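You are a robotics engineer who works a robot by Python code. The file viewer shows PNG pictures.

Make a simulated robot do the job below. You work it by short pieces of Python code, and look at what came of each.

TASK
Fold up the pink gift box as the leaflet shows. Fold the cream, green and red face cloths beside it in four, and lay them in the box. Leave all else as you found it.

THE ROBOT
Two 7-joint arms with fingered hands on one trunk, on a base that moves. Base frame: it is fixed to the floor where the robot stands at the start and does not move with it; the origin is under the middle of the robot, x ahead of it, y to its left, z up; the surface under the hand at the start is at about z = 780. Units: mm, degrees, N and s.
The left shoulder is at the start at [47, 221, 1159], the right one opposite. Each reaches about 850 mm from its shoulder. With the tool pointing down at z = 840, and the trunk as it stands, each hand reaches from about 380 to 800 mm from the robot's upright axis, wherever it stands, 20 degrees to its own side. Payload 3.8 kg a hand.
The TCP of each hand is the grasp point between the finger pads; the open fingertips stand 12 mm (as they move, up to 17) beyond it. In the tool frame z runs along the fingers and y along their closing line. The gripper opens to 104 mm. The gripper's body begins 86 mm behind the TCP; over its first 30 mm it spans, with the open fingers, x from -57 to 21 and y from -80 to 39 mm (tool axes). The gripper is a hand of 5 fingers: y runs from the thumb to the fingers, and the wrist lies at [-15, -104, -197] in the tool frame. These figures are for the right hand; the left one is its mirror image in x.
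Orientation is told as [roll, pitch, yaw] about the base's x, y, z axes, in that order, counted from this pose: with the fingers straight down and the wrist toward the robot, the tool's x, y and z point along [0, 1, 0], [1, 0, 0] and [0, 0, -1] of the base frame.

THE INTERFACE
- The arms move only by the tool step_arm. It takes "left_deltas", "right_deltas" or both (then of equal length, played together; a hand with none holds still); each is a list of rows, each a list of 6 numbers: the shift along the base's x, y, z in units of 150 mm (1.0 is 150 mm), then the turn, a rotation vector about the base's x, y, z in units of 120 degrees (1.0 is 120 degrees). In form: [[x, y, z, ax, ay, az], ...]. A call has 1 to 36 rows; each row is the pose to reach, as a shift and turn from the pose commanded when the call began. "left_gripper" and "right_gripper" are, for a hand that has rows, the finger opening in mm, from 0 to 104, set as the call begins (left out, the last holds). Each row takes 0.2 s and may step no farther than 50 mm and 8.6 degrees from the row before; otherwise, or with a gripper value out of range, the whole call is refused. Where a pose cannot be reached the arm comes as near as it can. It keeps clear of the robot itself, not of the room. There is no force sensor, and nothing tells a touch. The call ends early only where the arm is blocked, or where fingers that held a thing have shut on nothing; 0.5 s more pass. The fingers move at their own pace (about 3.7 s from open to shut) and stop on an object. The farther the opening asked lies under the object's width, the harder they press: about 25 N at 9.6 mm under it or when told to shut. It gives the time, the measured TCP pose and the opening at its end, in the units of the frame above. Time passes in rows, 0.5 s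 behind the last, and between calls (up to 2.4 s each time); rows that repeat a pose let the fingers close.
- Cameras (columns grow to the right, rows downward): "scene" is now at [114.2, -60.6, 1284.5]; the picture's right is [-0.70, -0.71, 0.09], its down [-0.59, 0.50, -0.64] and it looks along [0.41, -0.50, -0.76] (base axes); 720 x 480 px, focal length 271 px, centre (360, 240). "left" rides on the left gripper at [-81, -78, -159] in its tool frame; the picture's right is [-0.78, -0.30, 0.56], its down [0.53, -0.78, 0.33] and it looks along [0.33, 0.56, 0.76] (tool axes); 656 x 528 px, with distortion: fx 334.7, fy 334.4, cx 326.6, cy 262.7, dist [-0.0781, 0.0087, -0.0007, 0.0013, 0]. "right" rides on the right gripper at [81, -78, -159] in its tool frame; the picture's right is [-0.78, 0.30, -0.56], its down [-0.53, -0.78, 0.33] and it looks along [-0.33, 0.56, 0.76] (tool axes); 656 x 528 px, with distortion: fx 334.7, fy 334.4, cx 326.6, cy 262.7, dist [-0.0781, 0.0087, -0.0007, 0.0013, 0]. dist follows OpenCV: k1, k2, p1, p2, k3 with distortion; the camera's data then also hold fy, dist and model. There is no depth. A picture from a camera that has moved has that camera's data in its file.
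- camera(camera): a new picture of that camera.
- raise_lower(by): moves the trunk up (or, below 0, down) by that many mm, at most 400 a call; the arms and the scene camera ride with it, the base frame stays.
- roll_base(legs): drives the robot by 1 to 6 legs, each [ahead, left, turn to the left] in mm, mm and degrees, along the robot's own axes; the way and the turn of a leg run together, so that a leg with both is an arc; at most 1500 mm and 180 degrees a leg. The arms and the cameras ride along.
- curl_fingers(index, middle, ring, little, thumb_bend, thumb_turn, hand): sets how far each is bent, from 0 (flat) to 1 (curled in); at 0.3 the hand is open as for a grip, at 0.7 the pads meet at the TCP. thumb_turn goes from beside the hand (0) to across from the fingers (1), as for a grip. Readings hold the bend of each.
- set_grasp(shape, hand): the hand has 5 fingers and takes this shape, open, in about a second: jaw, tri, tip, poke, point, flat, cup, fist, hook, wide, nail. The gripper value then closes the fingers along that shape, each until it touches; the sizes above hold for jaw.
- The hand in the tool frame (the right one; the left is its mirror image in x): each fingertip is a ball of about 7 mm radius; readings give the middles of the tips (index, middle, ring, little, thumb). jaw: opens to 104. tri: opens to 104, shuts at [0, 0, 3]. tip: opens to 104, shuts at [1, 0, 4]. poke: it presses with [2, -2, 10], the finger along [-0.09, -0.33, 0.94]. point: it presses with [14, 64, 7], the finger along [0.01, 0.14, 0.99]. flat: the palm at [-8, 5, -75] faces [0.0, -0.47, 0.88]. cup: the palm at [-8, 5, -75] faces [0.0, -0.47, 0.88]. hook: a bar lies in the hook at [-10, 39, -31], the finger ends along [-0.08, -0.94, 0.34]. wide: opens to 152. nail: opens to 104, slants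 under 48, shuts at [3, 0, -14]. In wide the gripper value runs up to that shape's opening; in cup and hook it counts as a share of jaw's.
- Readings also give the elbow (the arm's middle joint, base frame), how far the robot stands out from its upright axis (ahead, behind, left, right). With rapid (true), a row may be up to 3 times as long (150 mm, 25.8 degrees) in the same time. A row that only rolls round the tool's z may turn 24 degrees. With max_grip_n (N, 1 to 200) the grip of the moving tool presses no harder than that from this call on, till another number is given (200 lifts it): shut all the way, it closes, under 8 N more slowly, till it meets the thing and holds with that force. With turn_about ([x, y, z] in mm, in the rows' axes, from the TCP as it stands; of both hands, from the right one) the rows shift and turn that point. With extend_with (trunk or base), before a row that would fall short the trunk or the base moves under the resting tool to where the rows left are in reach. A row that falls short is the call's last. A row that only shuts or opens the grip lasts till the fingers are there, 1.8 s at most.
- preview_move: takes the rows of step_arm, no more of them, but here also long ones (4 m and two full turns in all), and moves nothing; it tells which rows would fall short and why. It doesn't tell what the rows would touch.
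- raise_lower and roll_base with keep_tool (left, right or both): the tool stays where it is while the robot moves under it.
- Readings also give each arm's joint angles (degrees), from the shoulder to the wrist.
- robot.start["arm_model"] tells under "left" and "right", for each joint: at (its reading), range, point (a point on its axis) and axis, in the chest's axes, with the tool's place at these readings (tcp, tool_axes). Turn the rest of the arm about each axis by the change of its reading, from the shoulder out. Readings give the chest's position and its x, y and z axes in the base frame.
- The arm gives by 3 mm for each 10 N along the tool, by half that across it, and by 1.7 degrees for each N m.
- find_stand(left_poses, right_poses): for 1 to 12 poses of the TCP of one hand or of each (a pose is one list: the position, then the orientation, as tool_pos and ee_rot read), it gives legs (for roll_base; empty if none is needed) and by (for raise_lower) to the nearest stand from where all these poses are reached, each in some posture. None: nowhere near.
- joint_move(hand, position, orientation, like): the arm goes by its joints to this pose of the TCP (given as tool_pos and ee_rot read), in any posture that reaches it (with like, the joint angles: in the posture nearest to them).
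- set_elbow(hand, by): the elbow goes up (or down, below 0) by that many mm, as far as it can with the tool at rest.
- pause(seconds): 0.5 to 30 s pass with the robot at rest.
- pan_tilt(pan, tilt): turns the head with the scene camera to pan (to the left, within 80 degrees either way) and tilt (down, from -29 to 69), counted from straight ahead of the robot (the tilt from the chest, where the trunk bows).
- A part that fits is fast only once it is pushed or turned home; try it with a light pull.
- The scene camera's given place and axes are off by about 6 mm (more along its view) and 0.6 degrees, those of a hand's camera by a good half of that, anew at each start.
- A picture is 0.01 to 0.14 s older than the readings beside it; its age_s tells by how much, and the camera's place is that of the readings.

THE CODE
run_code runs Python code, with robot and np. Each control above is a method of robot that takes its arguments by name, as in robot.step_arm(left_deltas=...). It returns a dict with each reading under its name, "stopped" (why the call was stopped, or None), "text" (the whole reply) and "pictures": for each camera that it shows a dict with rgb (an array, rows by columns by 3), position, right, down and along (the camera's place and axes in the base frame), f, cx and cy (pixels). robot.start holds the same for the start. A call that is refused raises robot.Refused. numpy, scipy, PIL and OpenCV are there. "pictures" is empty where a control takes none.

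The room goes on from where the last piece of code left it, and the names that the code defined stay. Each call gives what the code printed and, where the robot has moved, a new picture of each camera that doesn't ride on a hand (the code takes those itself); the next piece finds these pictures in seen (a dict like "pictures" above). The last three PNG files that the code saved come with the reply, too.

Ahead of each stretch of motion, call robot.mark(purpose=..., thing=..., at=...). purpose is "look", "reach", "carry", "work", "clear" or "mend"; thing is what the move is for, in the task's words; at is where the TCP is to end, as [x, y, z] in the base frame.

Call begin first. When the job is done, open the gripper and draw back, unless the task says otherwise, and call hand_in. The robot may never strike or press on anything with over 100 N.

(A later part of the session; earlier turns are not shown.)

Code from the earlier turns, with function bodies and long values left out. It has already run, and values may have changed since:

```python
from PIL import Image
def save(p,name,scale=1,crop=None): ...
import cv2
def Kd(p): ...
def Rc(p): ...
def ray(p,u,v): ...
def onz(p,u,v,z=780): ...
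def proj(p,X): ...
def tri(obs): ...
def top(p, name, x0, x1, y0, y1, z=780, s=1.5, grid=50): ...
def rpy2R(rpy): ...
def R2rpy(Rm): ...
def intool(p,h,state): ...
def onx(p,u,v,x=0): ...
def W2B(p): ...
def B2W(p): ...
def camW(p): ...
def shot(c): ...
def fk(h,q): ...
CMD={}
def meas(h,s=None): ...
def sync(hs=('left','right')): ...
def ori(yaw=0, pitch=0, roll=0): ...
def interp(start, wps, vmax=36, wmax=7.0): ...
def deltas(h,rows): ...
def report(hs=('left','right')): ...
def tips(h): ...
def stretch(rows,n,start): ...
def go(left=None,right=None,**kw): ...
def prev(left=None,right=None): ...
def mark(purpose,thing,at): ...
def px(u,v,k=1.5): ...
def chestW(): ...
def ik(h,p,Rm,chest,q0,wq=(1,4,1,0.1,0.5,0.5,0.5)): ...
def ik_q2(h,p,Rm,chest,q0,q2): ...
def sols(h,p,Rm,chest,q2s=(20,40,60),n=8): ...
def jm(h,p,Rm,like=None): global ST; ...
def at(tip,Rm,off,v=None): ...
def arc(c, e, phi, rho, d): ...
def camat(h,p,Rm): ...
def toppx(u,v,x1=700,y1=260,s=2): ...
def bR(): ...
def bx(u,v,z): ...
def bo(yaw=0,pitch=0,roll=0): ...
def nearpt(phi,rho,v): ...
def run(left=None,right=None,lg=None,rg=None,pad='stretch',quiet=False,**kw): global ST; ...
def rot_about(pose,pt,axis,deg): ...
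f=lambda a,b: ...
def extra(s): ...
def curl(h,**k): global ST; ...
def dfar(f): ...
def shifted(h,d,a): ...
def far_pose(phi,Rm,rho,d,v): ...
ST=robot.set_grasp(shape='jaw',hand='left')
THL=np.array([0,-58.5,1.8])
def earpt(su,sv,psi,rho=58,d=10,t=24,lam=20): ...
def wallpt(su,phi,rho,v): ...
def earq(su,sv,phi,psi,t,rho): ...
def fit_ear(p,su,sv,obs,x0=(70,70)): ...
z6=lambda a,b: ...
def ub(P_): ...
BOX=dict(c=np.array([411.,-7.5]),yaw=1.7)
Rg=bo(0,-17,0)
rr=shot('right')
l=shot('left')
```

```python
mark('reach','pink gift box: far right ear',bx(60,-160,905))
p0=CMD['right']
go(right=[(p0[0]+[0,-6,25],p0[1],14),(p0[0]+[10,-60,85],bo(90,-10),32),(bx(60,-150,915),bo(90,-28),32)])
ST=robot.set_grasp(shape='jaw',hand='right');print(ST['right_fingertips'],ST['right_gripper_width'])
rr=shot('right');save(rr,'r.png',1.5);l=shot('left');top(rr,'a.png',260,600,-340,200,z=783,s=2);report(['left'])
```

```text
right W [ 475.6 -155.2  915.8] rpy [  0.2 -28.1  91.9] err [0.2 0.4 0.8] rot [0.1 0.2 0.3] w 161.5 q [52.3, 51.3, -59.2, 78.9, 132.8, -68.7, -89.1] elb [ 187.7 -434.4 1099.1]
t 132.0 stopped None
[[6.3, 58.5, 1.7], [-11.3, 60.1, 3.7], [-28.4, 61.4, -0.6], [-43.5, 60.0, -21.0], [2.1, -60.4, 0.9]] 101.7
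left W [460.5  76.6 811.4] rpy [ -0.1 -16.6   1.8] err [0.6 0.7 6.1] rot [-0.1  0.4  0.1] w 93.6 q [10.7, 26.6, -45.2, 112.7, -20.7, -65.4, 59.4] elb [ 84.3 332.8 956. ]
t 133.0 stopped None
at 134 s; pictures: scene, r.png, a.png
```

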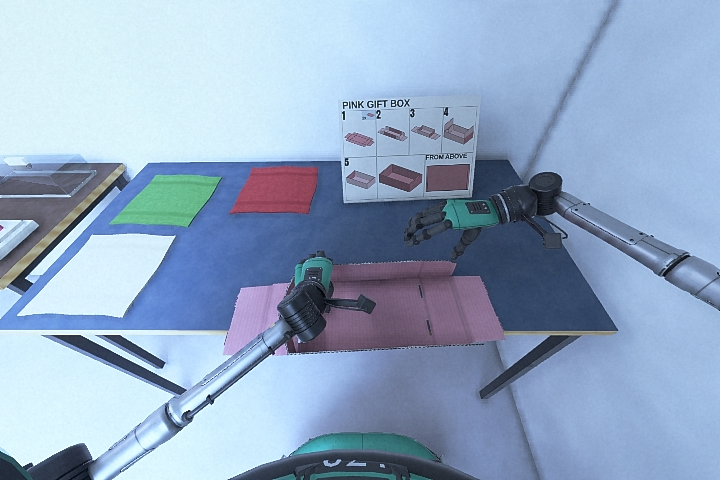

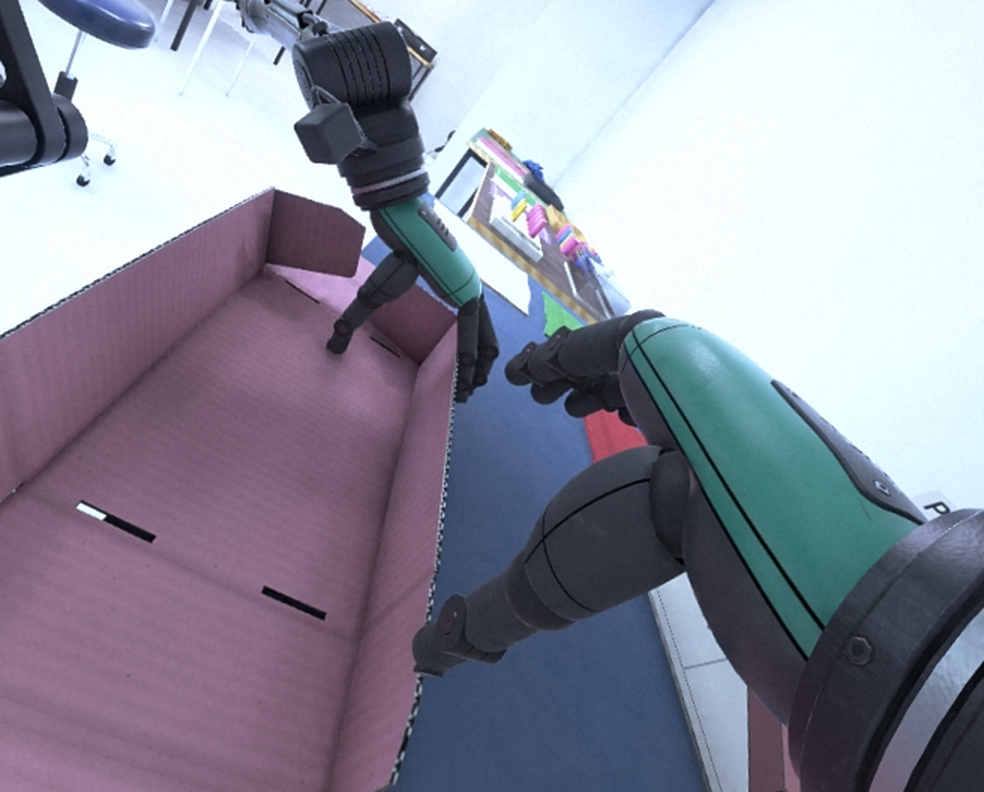

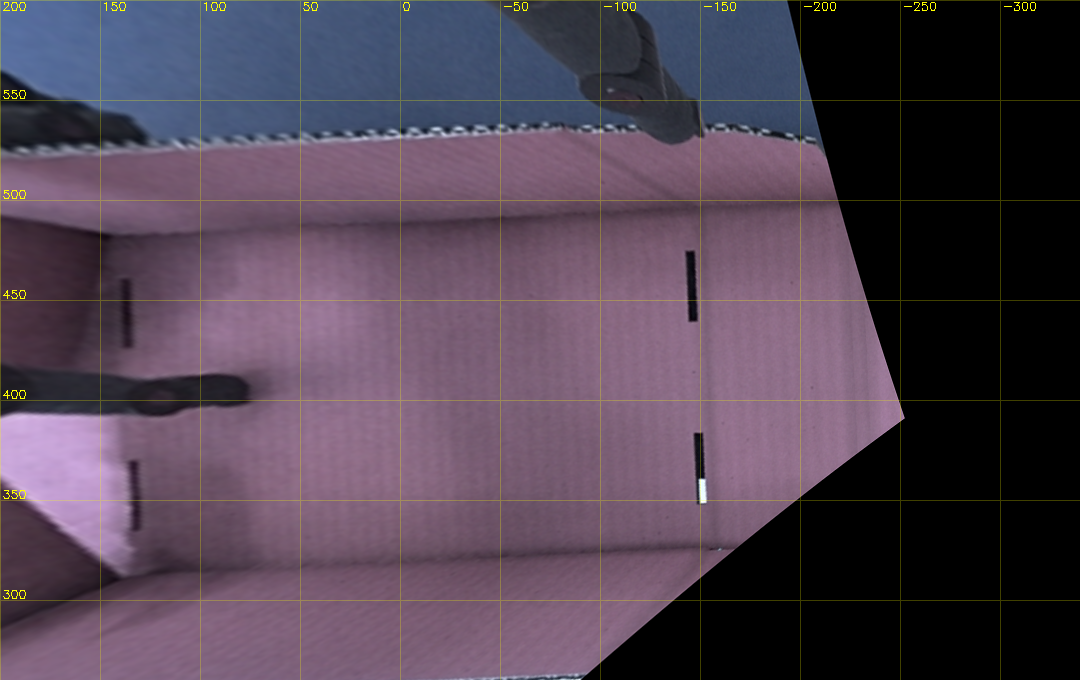

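```python
BOX=dict(c=np.array([404.8,-6.4]),yaw=2.75)
THR=np.array([0,-58.5,1.7])
Re=bo(90,-42,0)
mark('work','pink gift box: far right ear',at(earpt(1,-1,146,lam=2),Re,THR)[0])
pre=[at(earpt(1,-1,0,d=26,t=88,lam=0),bo(90,-38),THR,28),at(earpt(1,-1,0,d=22,t=30,lam=0),Re,THR,22)]
sw=[at(earpt(1,-1,a,lam=lm,t=28),Re,THR,20) for a,lm in((2,0),(20,-1),(38,-1),(56,0),(74,0),(92,0),(110,1),(128,2),(147,2))]
go(right=pre+sw,rg=104)
rr=shot('right');save(rr,'r.png',1.5);l=shot('left');save(l,'l.png',1.5)
```

```text
TEXT: stopped in row 2 (right hand): the held thing left the tool; the commanded pose is now the measured one
STOPPED stopped in row 2 (right hand): the held thing left the tool; the commanded pose is now the measured one
right W [ 509.  -158.1  911. ] rpy [  0.5 -34.6  92.2] err [ 53.8 -93.1  58.2] rot [-7.4  0.1 -0.2] w 96.1 q [53.8, 42.5, -56.8, 62.3, 136.3, -77.0, -96.0] elb [ 214.1 -401.7 1085.1]
t 135.1 stopped stopped in row 2 (right hand): the held thing left the tool; the commanded pose is now the measured one
Traceback (most recent call last):
  File "code81", line 8, in <module>
    go(right=pre+sw,rg=104)
    ~~^^^^^^^^^^^^^^^^^^^^^
  File "code8", line 90, in go
    return run(left=interp(CMD['left'],left) if left else None,right=interp(CMD['right'],right) if right else None,**kw)
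  File "code35", line 25, in run
    print('STOPPED',ST['stopped']);report(rows.keys());sync(rows.keys());raise RuntimeError('stopped')
                                                                         ^^^^^^^^^^^^^^^^^^^^^^^^^^^^^
RuntimeError: stopped
at 135 s; pictures: scene
```

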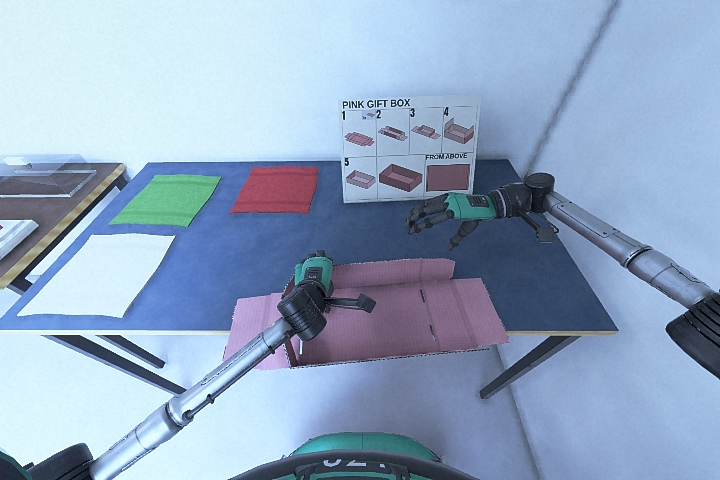

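```python
report();print([ub(t) for t in tips('left')],ST['left_bend'],ST['left_fingertips'])
rr=shot('right');save(rr,'r.png',1.5);l=shot('left');save(l,'l.png',1.5);top(rr,'a.png',240,600,-340,200,z=783,s=2)
```

```text
left W [461.7  76.4 811.5] rpy [ -0.3 -16.4   2.1] err [1.7 0.4 6.2] rot [-0.3  0.6  0.3] w 95.2 q [10.7, 26.5, -45.1, 112.7, -20.4, -65.6, 59.4] elb [ 85.3 332.2 956. ]
right W [ 509.  -158.1  911. ] rpy [  0.5 -34.6  92.2] err [0. 0. 0.] rot [0. 0. 0.] w 96.1 q [53.8, 42.5, -56.8, 62.3, 136.3, -77.0, -96.0] elb [ 214.1 -401.7 1085.1]
t 135.1 stopped stopped in row 2 (right hand): the held thing left the tool; the commanded pose is now the measured one
[array([111.8,  73.9,  38.6]), array([119. ,  90.5,  41.2]), array([118.2, 107. ,  45.6]), array([110.2, 123.2,  63. ]), array([ 6.4, 80.9, 10.3])] [0.35, 0.3, 0.3, 0.32, 0.35, 0.97] [[-5.5, 51.9, 4.8], [11.2, 59.3, 4.2], [27.7, 59.6, -0.4], [43.7, 56.7, -19.5], [0.3, -57.3, 2.1]]
at 138 s; pictures: r.png, l.png, a.png
```

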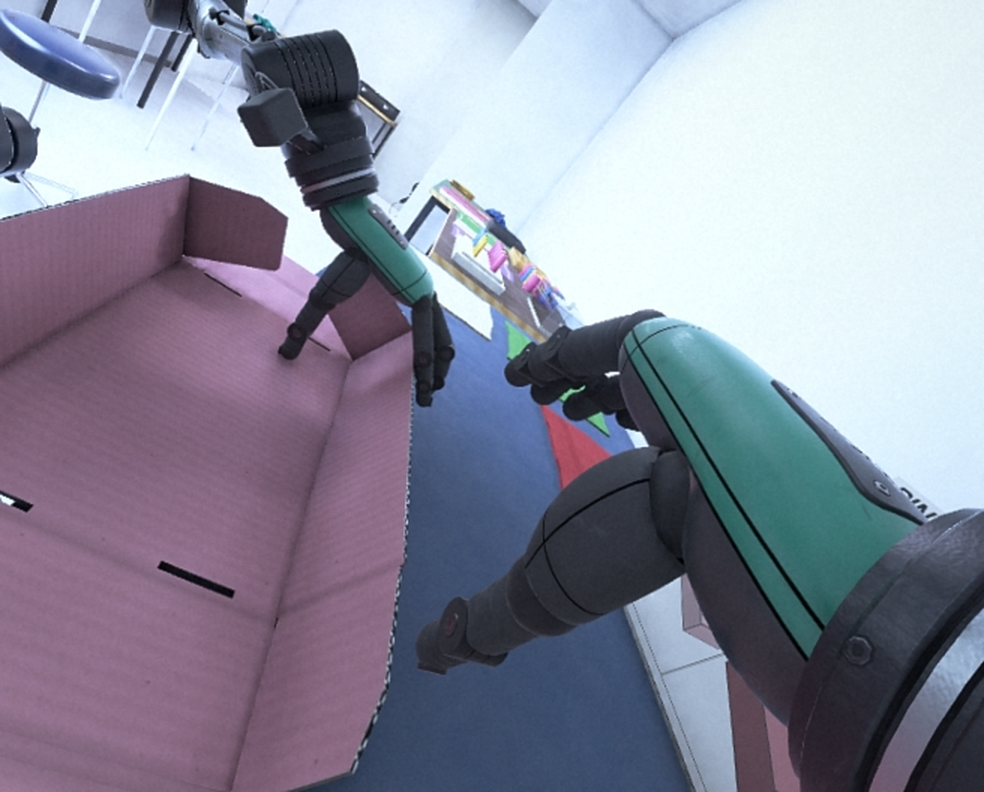

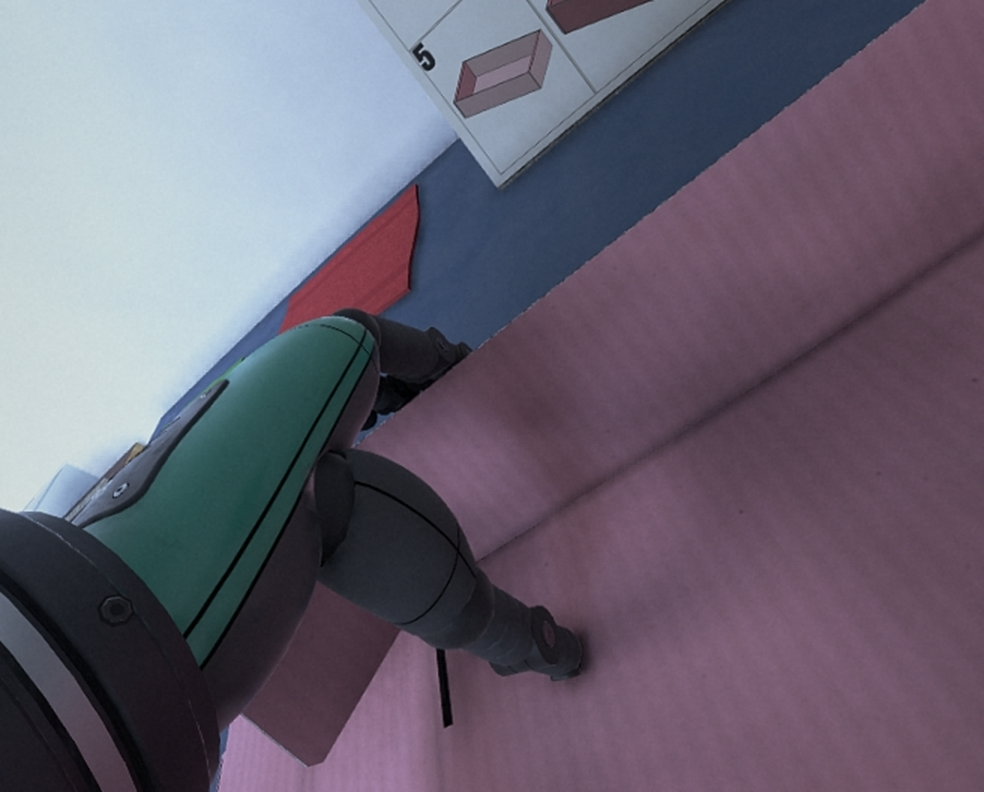

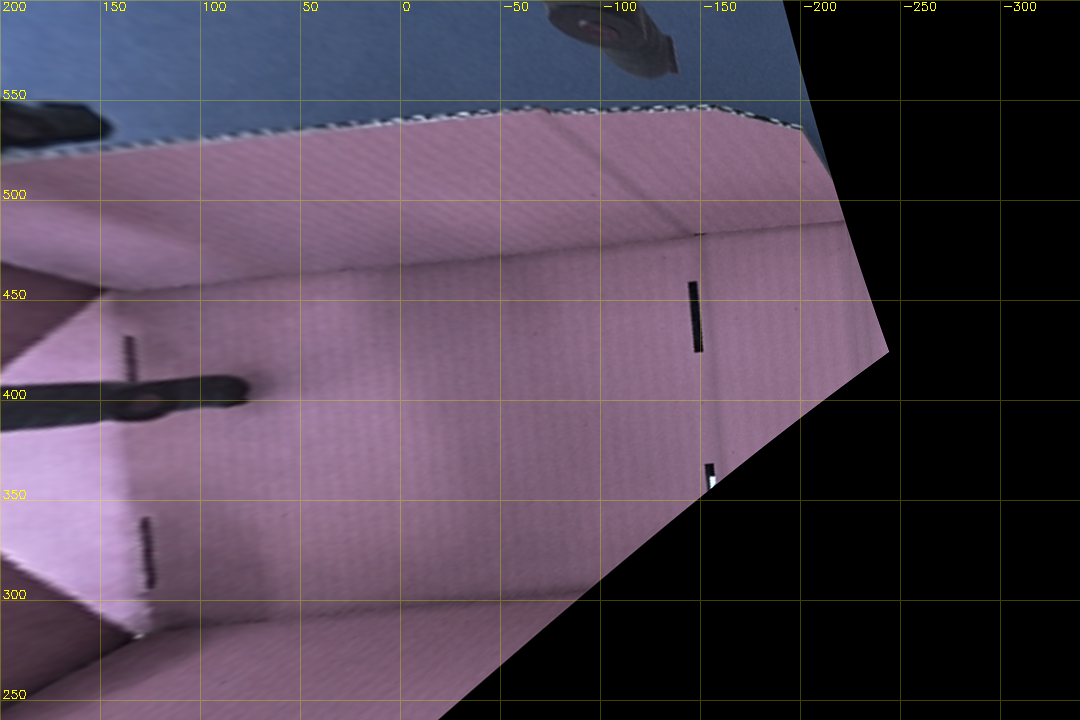

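```python
mark('mend','pink gift box',CMD['left'][0]+[35,0,0])
go(left=[(CMD['left'][0]+[35,0,0],None,9)])
rr=shot('right');save(rr,'r.png',1.5);l=shot('left');save(l,'l.png',1.5);top(rr,'a.png',240,600,-340,200,z=783,s=2)
print(tips('left'))
```

```text
left W [495.7  76.3 811.8] rpy [ -0.2 -16.5   2. ] err [0.7 0.3 6.5] rot [-0.2  0.5  0.2] w 93.0 q [15.2, 24.0, -43.9, 106.7, -17.6, -63.4, 57.2] elb [107.3 320.1 957. ]
t 139.3 stopped None
[[553.1  72.2 826.3]
 [553.3  89.5 824.6]
 [551.8 106.  829. ]
 [543.  121.7 846.5]
 [443.2  73.  793. ]]
at 140 s; pictures: scene, r.png, l.png, a.png
```

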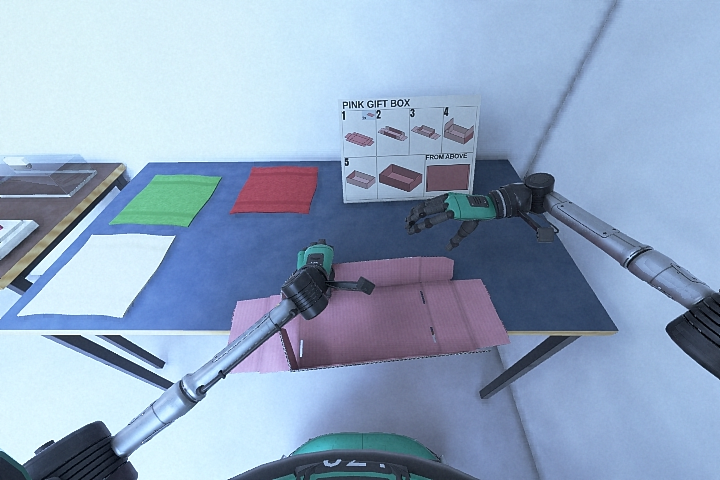

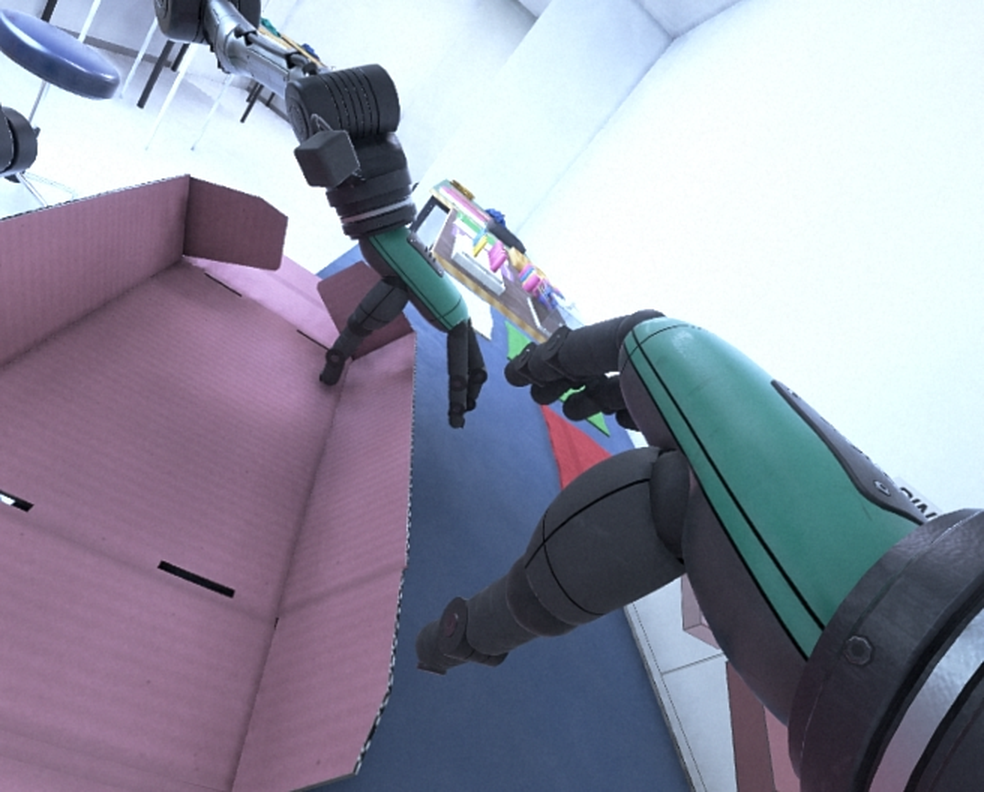

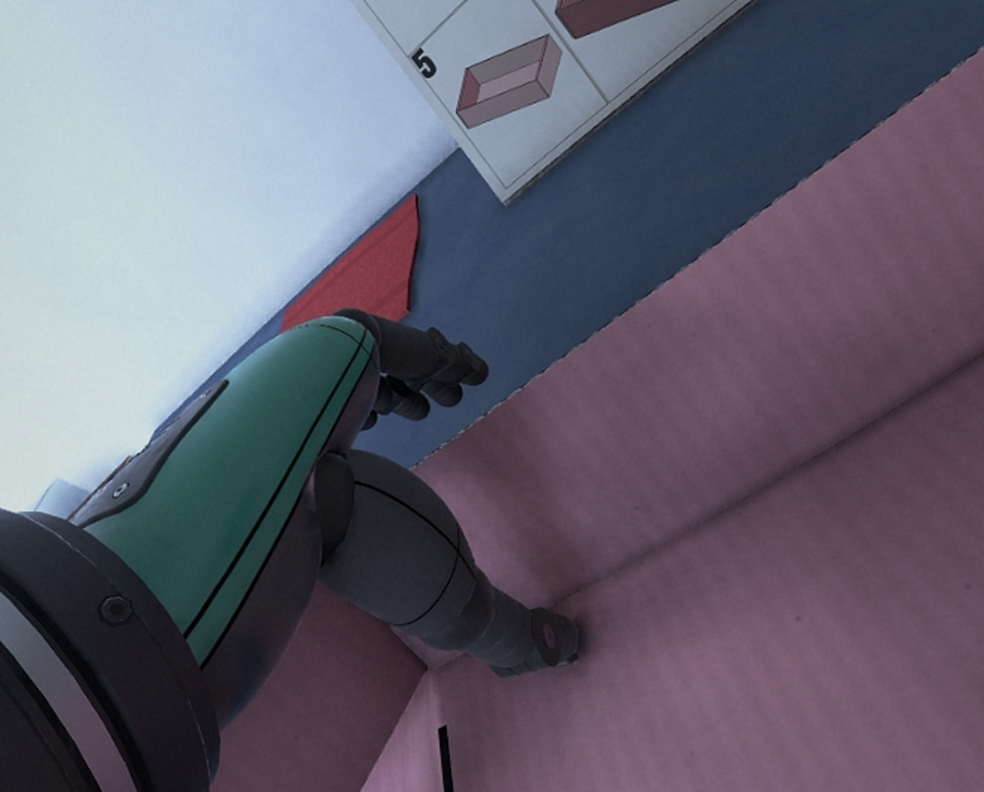

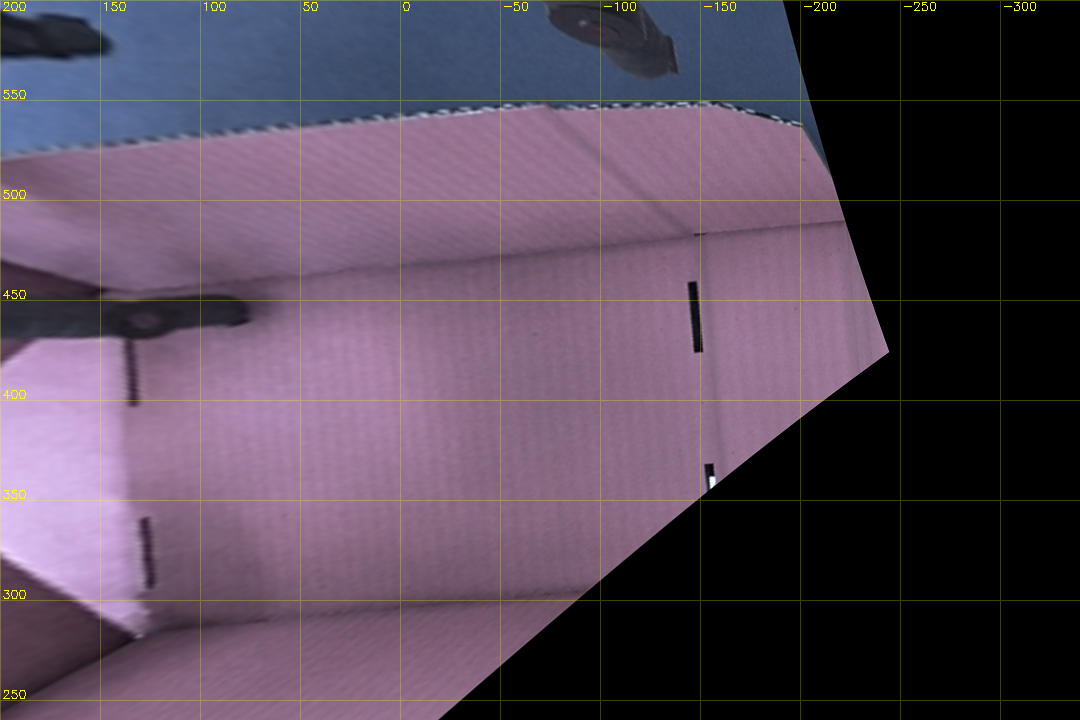

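```python
import inspect
print(BOX)
ps=shot('scene'); pl=shot('left'); pr=shot('right')
save(ps,'s.png',1.5); save(pl,'l.png',1.5); save(pr,'r.png',1.5)
```

```text
{'c': array([404.8,  -6.4]), 'yaw': 2.75}
at 142 s; pictures: s.png, l.png, r.png
```

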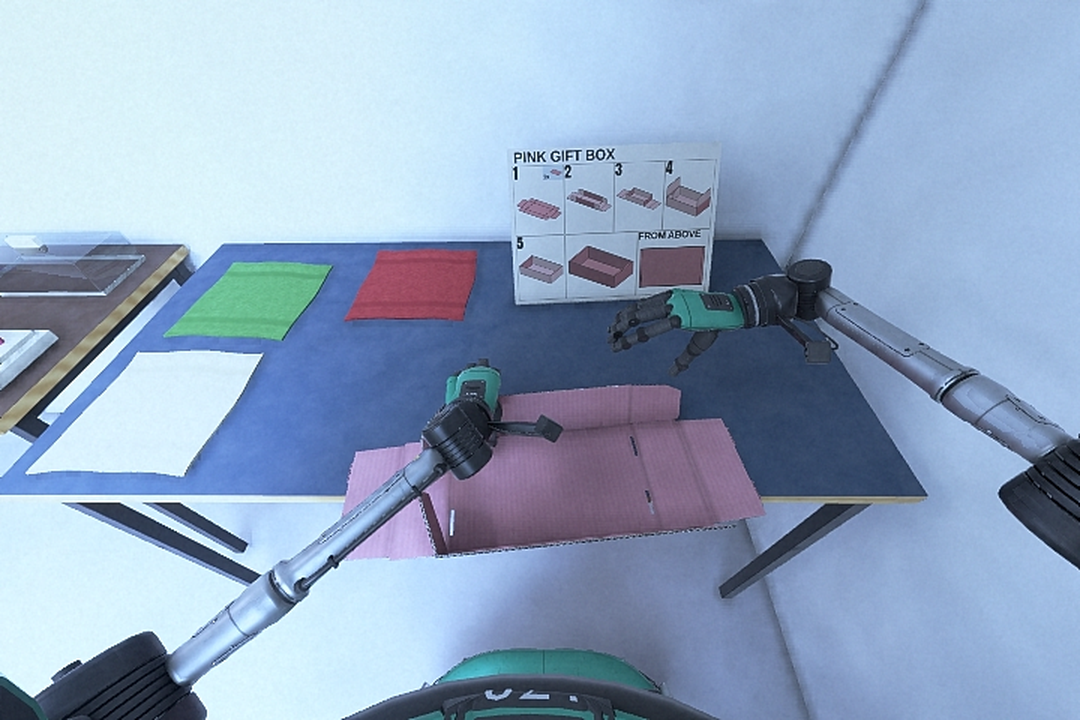

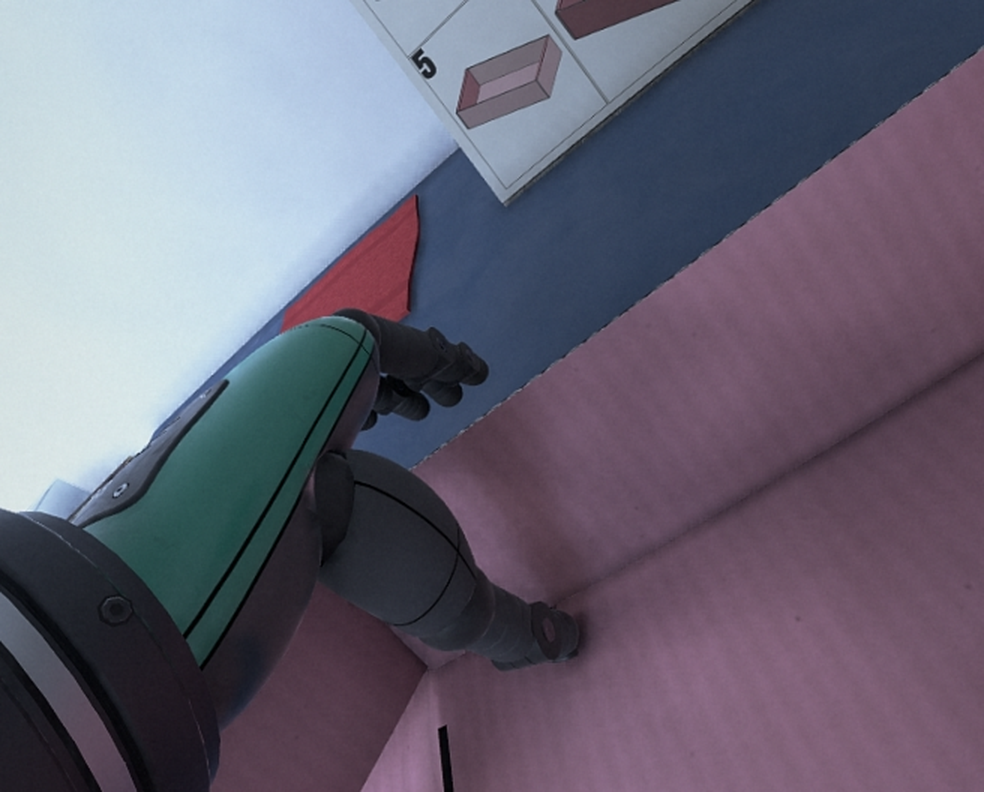

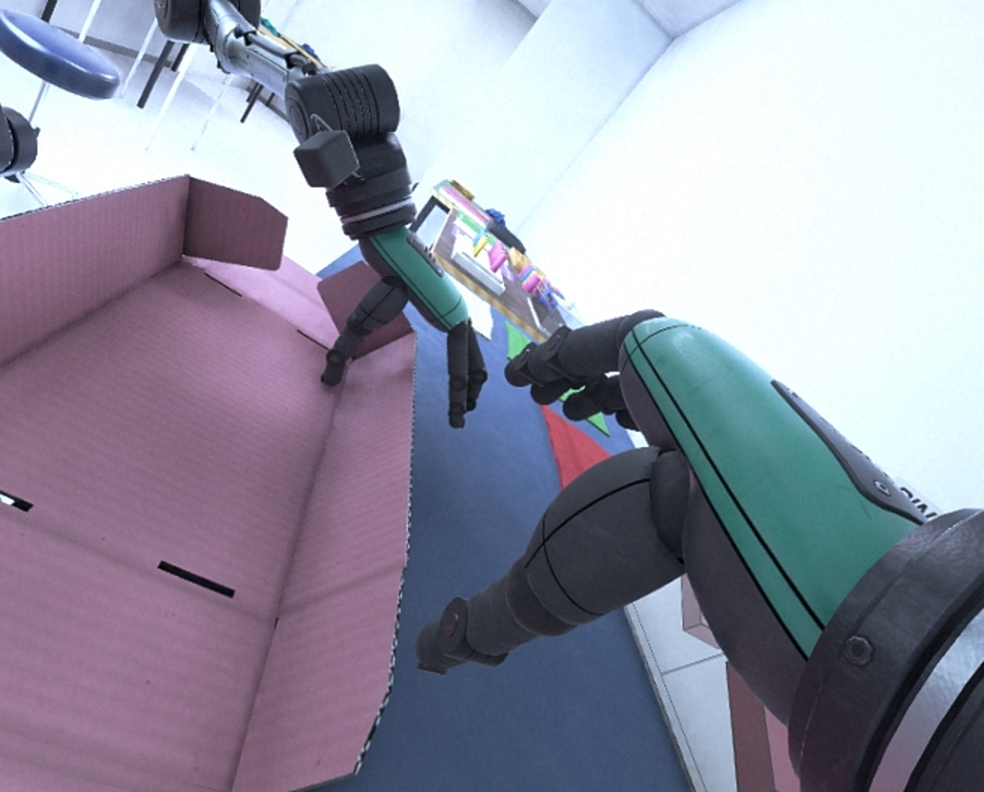

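```python
BOX['c']=np.array([383.,-10.]);BOX['yaw']=5.3
def ovl(p,lines,name,scale=1.5,crop=None,col=(0,255,0)):
    im=cv2.resize(p['rgb'],None,fx=scale,fy=scale,interpolation=cv2.INTER_CUBIC)
    for L in lines:
        L=np.array(L,float)
        P=np.vstack([np.linspace(L[i],L[i+1],12) for i in range(len(L)-1)])
        d=(P-p['position'])@np.array(p['along'])
        P=P[d>30]
        if len(P)<2: continue
        uv=(proj(p,P)+0.5)*scale-0.5
        for q in uv:
            if abs(q).max()<5000: cv2.circle(im,(int(round(q[0])),int(round(q[1]))),1,col,-1)
    if crop: im=im[int(crop[1]*scale):int(crop[3]*scale),int(crop[0]*scale):int(crop[2]*scale)]
    if name: Image.fromarray(im).save(name)
    return im
def model(phf=58,phn=71):
    L=[[bx(86.5,148,783),bx(86.5,-148,783),bx(-86.5,-148,783),bx(-86.5,148,783),bx(86.5,148,783)]]
    for s in (1,-1):
        L.append([bx(88,s*148,783),bx(88,s*222,783),bx(82,s*228,783),bx(82,s*300,783),bx(-82,s*300,783),bx(-82,s*228,783),bx(-88,s*222,783),bx(-88,s*148,783)])
        for su in (1,-1): L.append([bx(su*46-15,s*142,783),bx(su*46+15,s*142,783)])
    L.append([wallpt(1,phf,0,146),wallpt(1,phf,74,146),wallpt(1,phf,74,-146),wallpt(1,phf,0,-146)])
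    L.append([wallpt(-1,phn,0,146),wallpt(-1,phn,74,146),wallpt(-1,phn,74,-146),wallpt(-1,phn,0,-146)])
    return L
M=model()
ovl(ps,M,'s.png',2.5,(200,200,560,400));ovl(pl,M,'l.png');ovl(pr,M,'r.png')
```

```text
at 142 s; pictures: s.png, l.png, r.png
```

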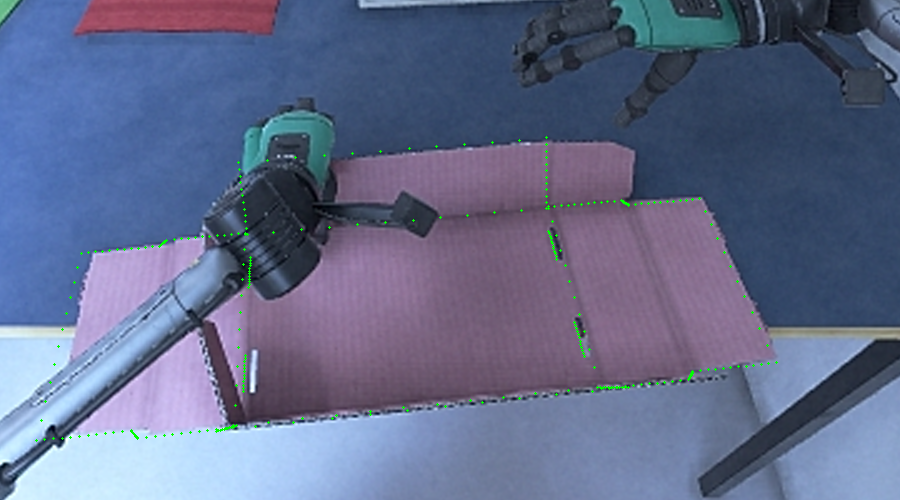

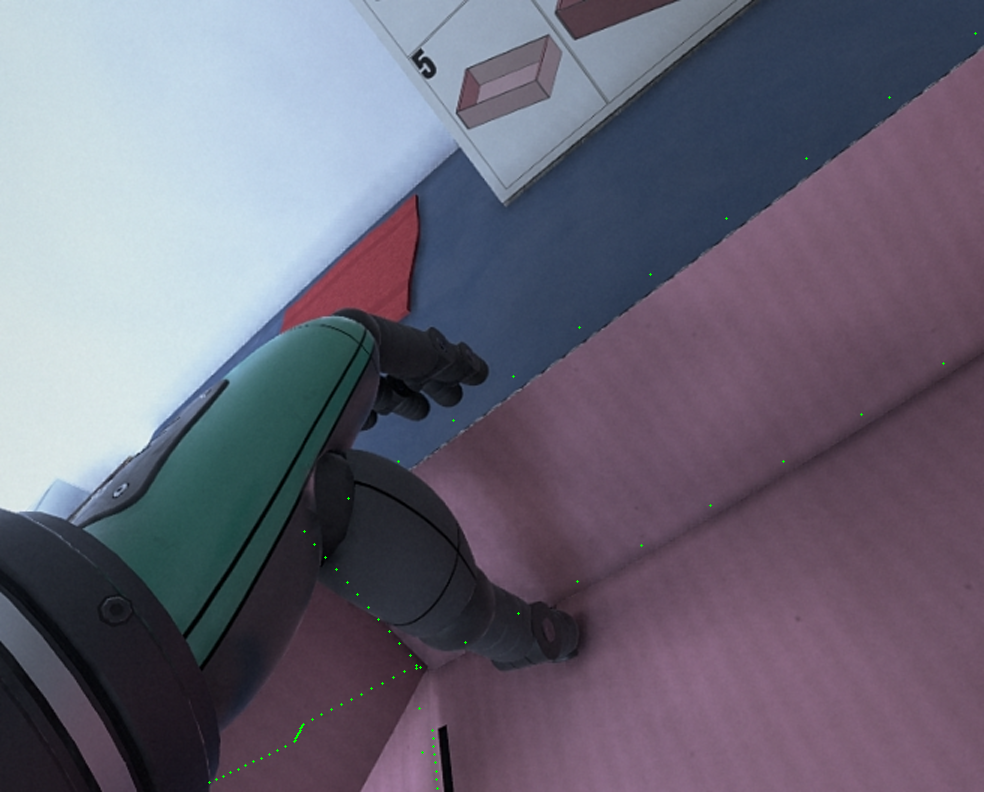

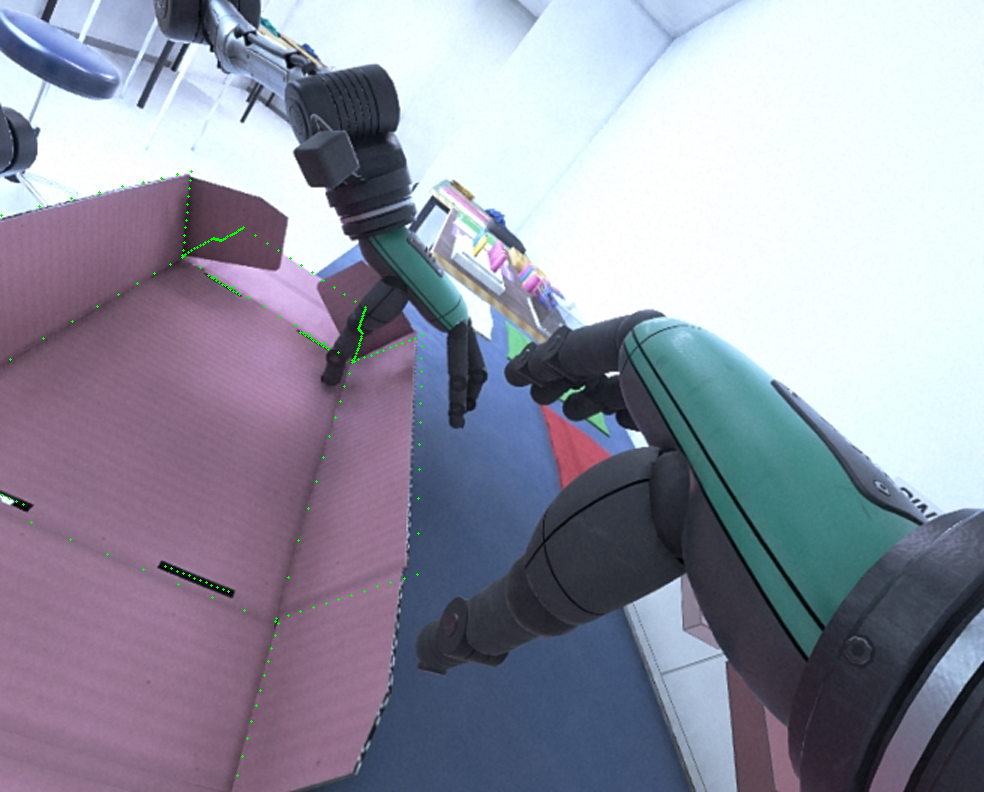

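```python
Pp=wallpt(1,60,46,50)+bR()@np.array([2,0,1.5])
mark('reach','pink gift box (far long wall)',Pp)
p0,R0=CMD['left']
go(left=[(p0+np.array([0,-3,14]),bo(0,-11,0)),(Pp,bo(0,17,0))]+[(Pp,bo(0,17,0))]*10,lg=0,max_grip_n=14)
print(tips('left').round(0))
ps=shot('scene'); pl=shot('left'); pr=shot('right')
M=model(70,71)
ovl(ps,M,'s.png',2.5,(200,200,560,400));ovl(pl,M,'l.png');ovl(pr,M,'r.png')
```

```text
left W [490.7  49.8 830.6] rpy [0.3 0.4 7.4] err [ 1.3 -0.3  6.8] rot [  2.1 -16.5   2. ] w 0.0 q [22.6, 12.3, -39.4, 101.8, -5.9, -83.7, 48.0] elb [146.6 263.4 954.9]
t 146.2 stopped None
[[498.  45. 828.]
 [495.  61. 829.]
 [491.  77. 831.]
 [491.  94. 845.]
 [478.  48. 822.]]
at 147 s; pictures: scene, s.png, l.png, r.png
```

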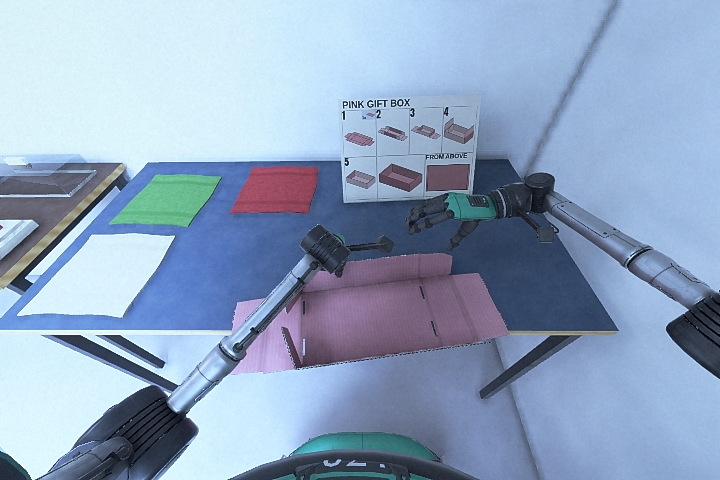

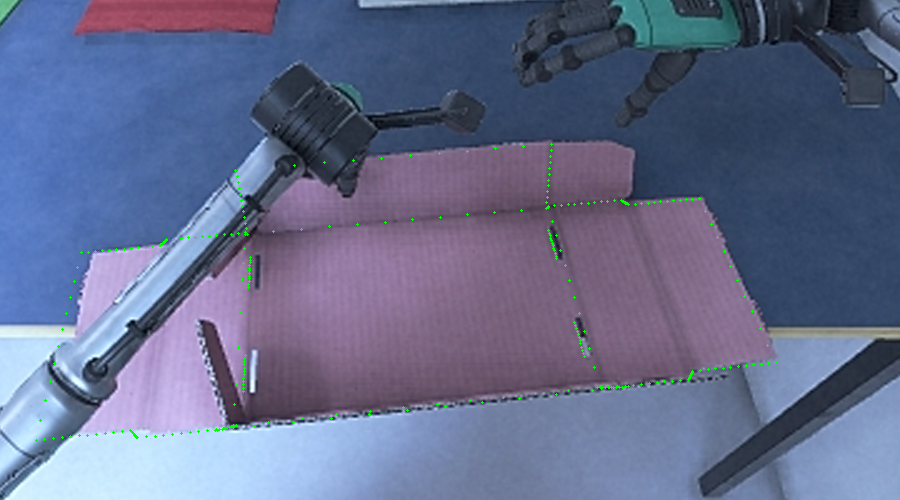

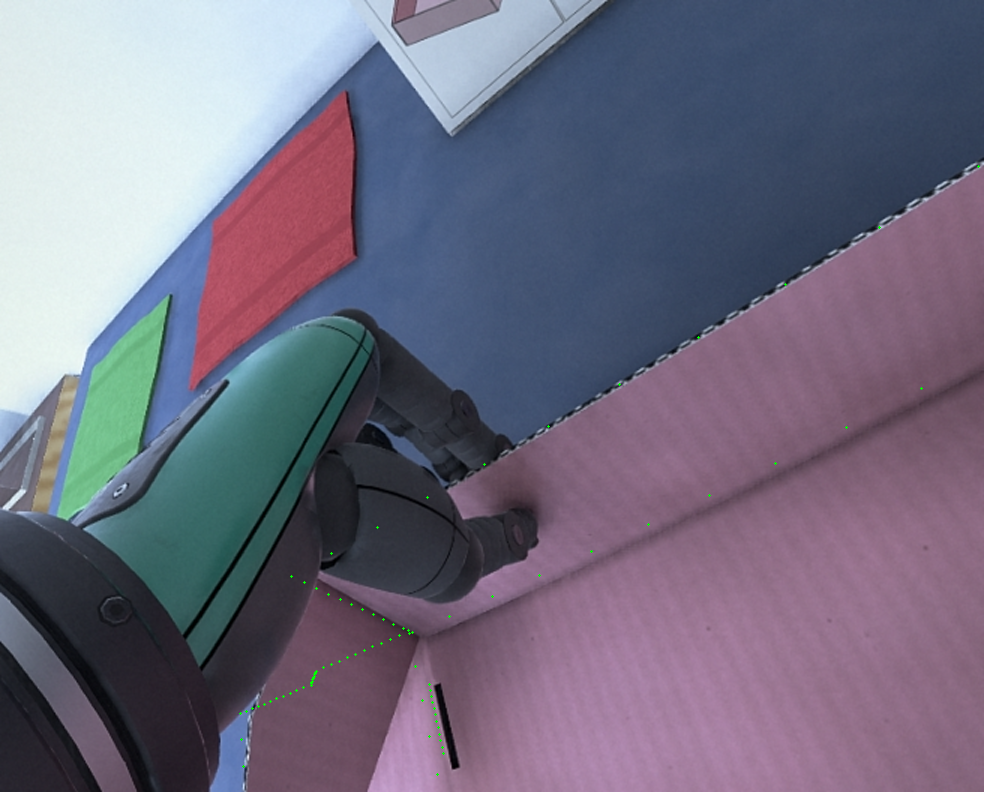

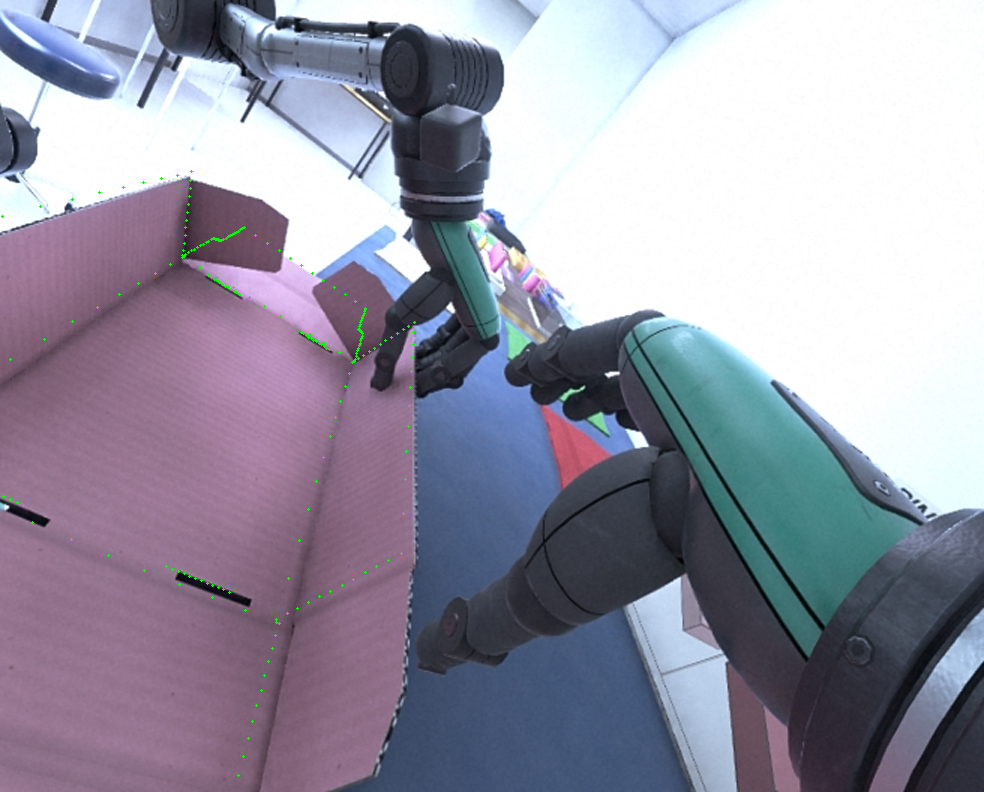

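```python
print(ST['text'])
print([ (j['at'],j['range']) for j in robot.start['arm_model']['left']['joints']] if 'joints' in robot.start['arm_model']['left'] else robot.start['arm_model']['left'])
r_=robot.camera(camera='scene');print(r_['text'][:1500])
ps=shot('scene'); pl=shot('left'); pr=shot('right')
M=model(70,71)
ovl(ps,M,'s.png',2.5,(200,200,560,400));ovl(pl,M,'l.png');ovl(pr,M,'r.png')
```

```text
time_s: 146.2
left_tool_pos: [482.4, -102.6, 830.6]
left_ee_rot: [0.3, 0.4, -10.4]
left_gripper_width: 0.0
left_shape: jaw
left_bend: [0.67, 0.7, 0.7, 0.68, 0.67, 1.0]
left_fingertips: [[-5.8, 5.7, 4.4], [10.6, 5.2, 3.7], [27.1, 5.0, 1.3], [43.3, 10.8, -11.9], [0.3, -14.8, 4.2]]
left_joint angles: [22.6, 12.3, -39.4, 101.8, -5.9, -83.7, 48.0]
left_elbow: [220.1, 206.0, 954.9]
right_tool_pos: [435.6, -306.0, 910.9]
right_ee_rot: [0.4, -34.5, 74.4]
right_gripper_width: 96.1
right_shape: jaw
right_bend: [0.31, 0.3, 0.3, 0.31, 0.34, 0.97]
right_fingertips: [[6.1, 57.4, 2.9], [-11.3, 60.1, 3.7], [-28.7, 58.9, 0.0], [-43.4, 57.1, -19.4], [0.1, -58.8, 2.4]]
right_joint angles: [53.8, 42.6, -56.8, 62.4, 136.3, -76.9, -96.0]
right_elbow: [80.9, -449.0, 1084.9]
left joints allow a turn about the tool's z of: [180.0, -70.0]
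trunk travel left (down, up): [-296.0, 160.0]
robot x, y, heading: [3.7, 1.1, -18.3]
stands out: [580.0, 350.0, 350.0, 470.0]
chest position: [-9.5, 2.9, 1224.2]
chest axes: [[0.9473, -0.3129, -0.0695], [0.3136, 0.9495, 0.0001], [0.0659, -0.0219, 0.9976]]
head pan, tilt: [0.0, 44.1]
{'at': [90.95, 9.56, -77.2, 98.09, 47.74, -97.95, 80.41], 'range': [[-66.0, 170.0], [-23.0, 147.0], [-147.0, 147.0], [2.0, 144.0], [-164.0, 164.0], [-115.0, 115.0], [-172.0, 172.0]], 'point': [[39.7, 152.2, 0.2], [39.7, 221.2, 0.2], [126.1, 235.8, 1.6], [332.3, 241.3, 11.7], [363.7, 139.8, 36.1], [367.7, -77.8, 85.2], [406.3, -78.1, 46.0]], 'axis': [[0.0, -1.0, 0.0001], [-0.0167, 0.0001, 0.9999], [-0.986, -0.166, -0.0165], [0.0531, -0.2186, -0.9744], [-0.0178, 0.9754, -0.2198], [-0.7032, -0.1685, -0.6908], [-0.7015, 0.006, 0.7126]], 'slides': [False, False, False, False, False, False, False], 'tcp': [497.1, -94.2, -96.6], 'tool_axes': [[0.0029, 1.0, -0.0056], [0.9913, -0.0021, 0.1314], [0.1313, -0.0059, -0.9913]]}
taken
at 149 s; pictures: s.png, l.png, r.png
```

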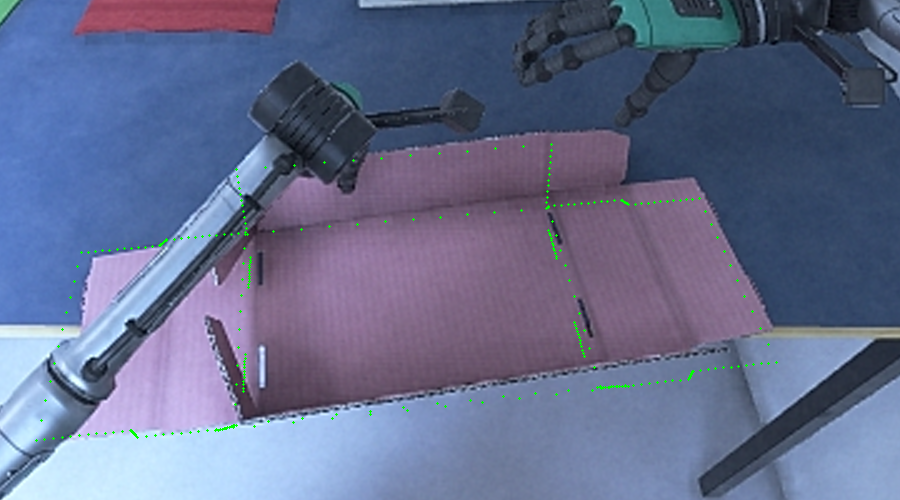

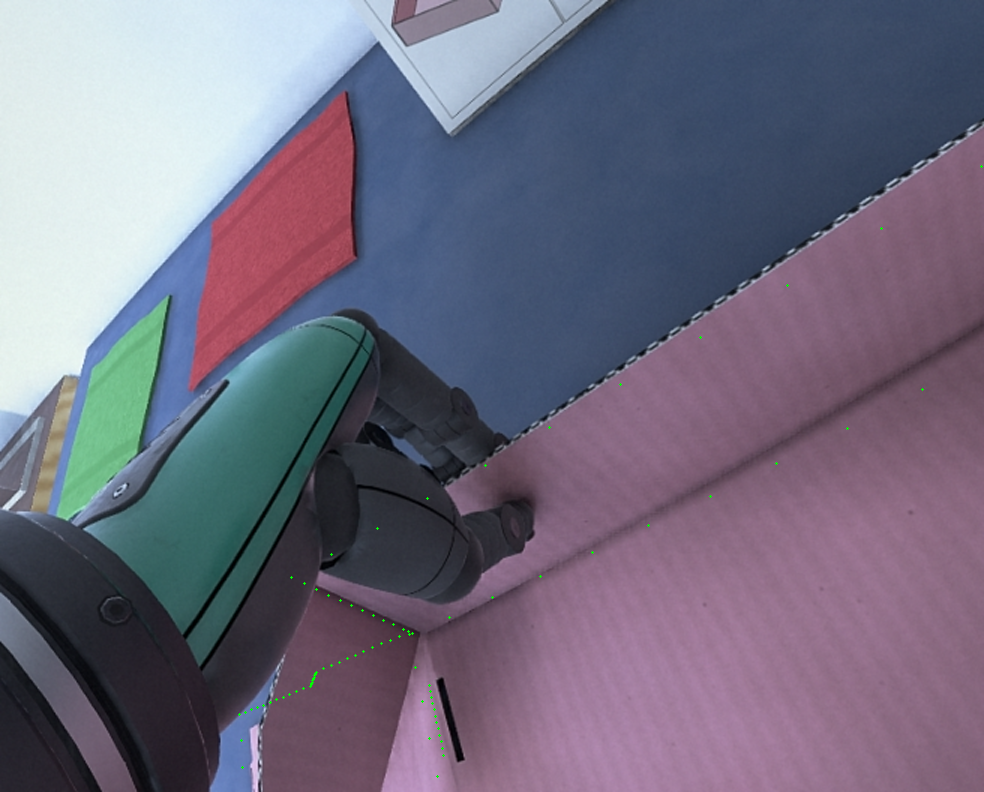

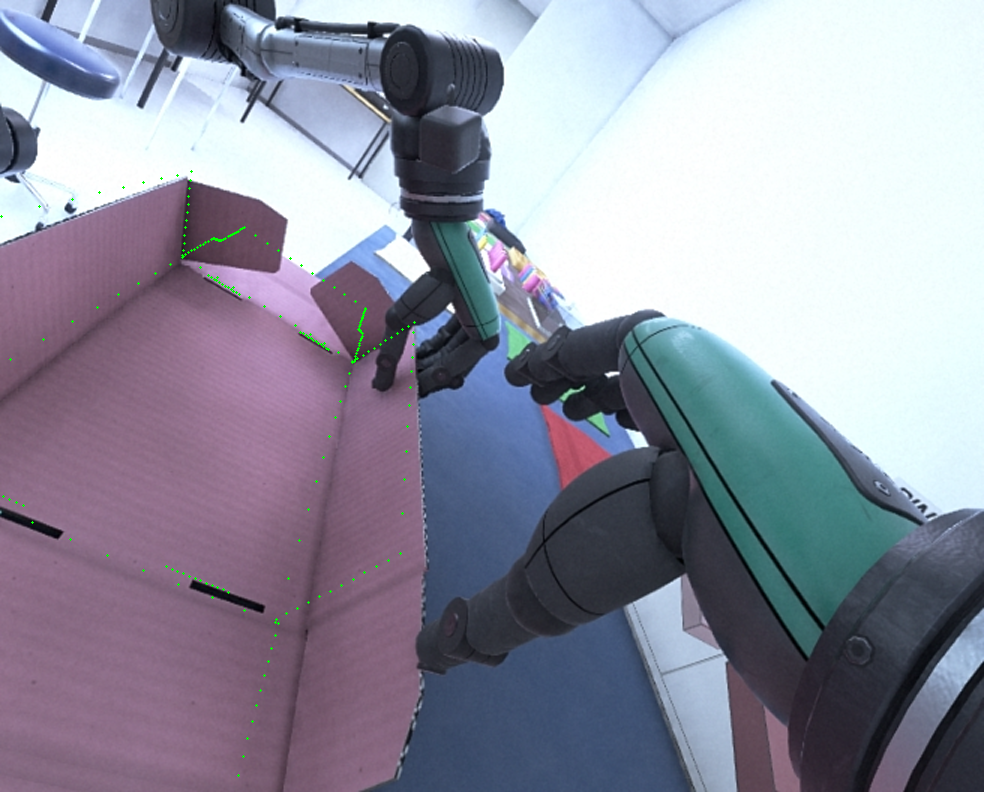

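```python
A=np.array([[-0.78,-0.30,0.56],[0.53,-0.78,0.33],[0.33,0.56,0.76]])
Wc=np.array([pl['right'],pl['down'],pl['along']])
Rt=Wc.T@A
print(Rt.round(2)); print(meas('left')[1].round(2)); print(CMD['left'][1].round(2)); print(CMD['left'][0])
```

```text
[[-0.1  1.  -0. ]
 [ 1.   0.1 -0. ]
 [ 0.  -0.  -1. ]]
[[-0.2  0.9  0.3]
 [ 1.   0.1  0.1]
 [ 0.   0.3 -1. ]]
[[-0.1  1.  -0. ]
 [ 1.   0.1  0. ]
 [ 0.   0.  -1. ]]
[489.4  50.1 823.8]
at 149 s; pictures: none, as the robot has not moved
```

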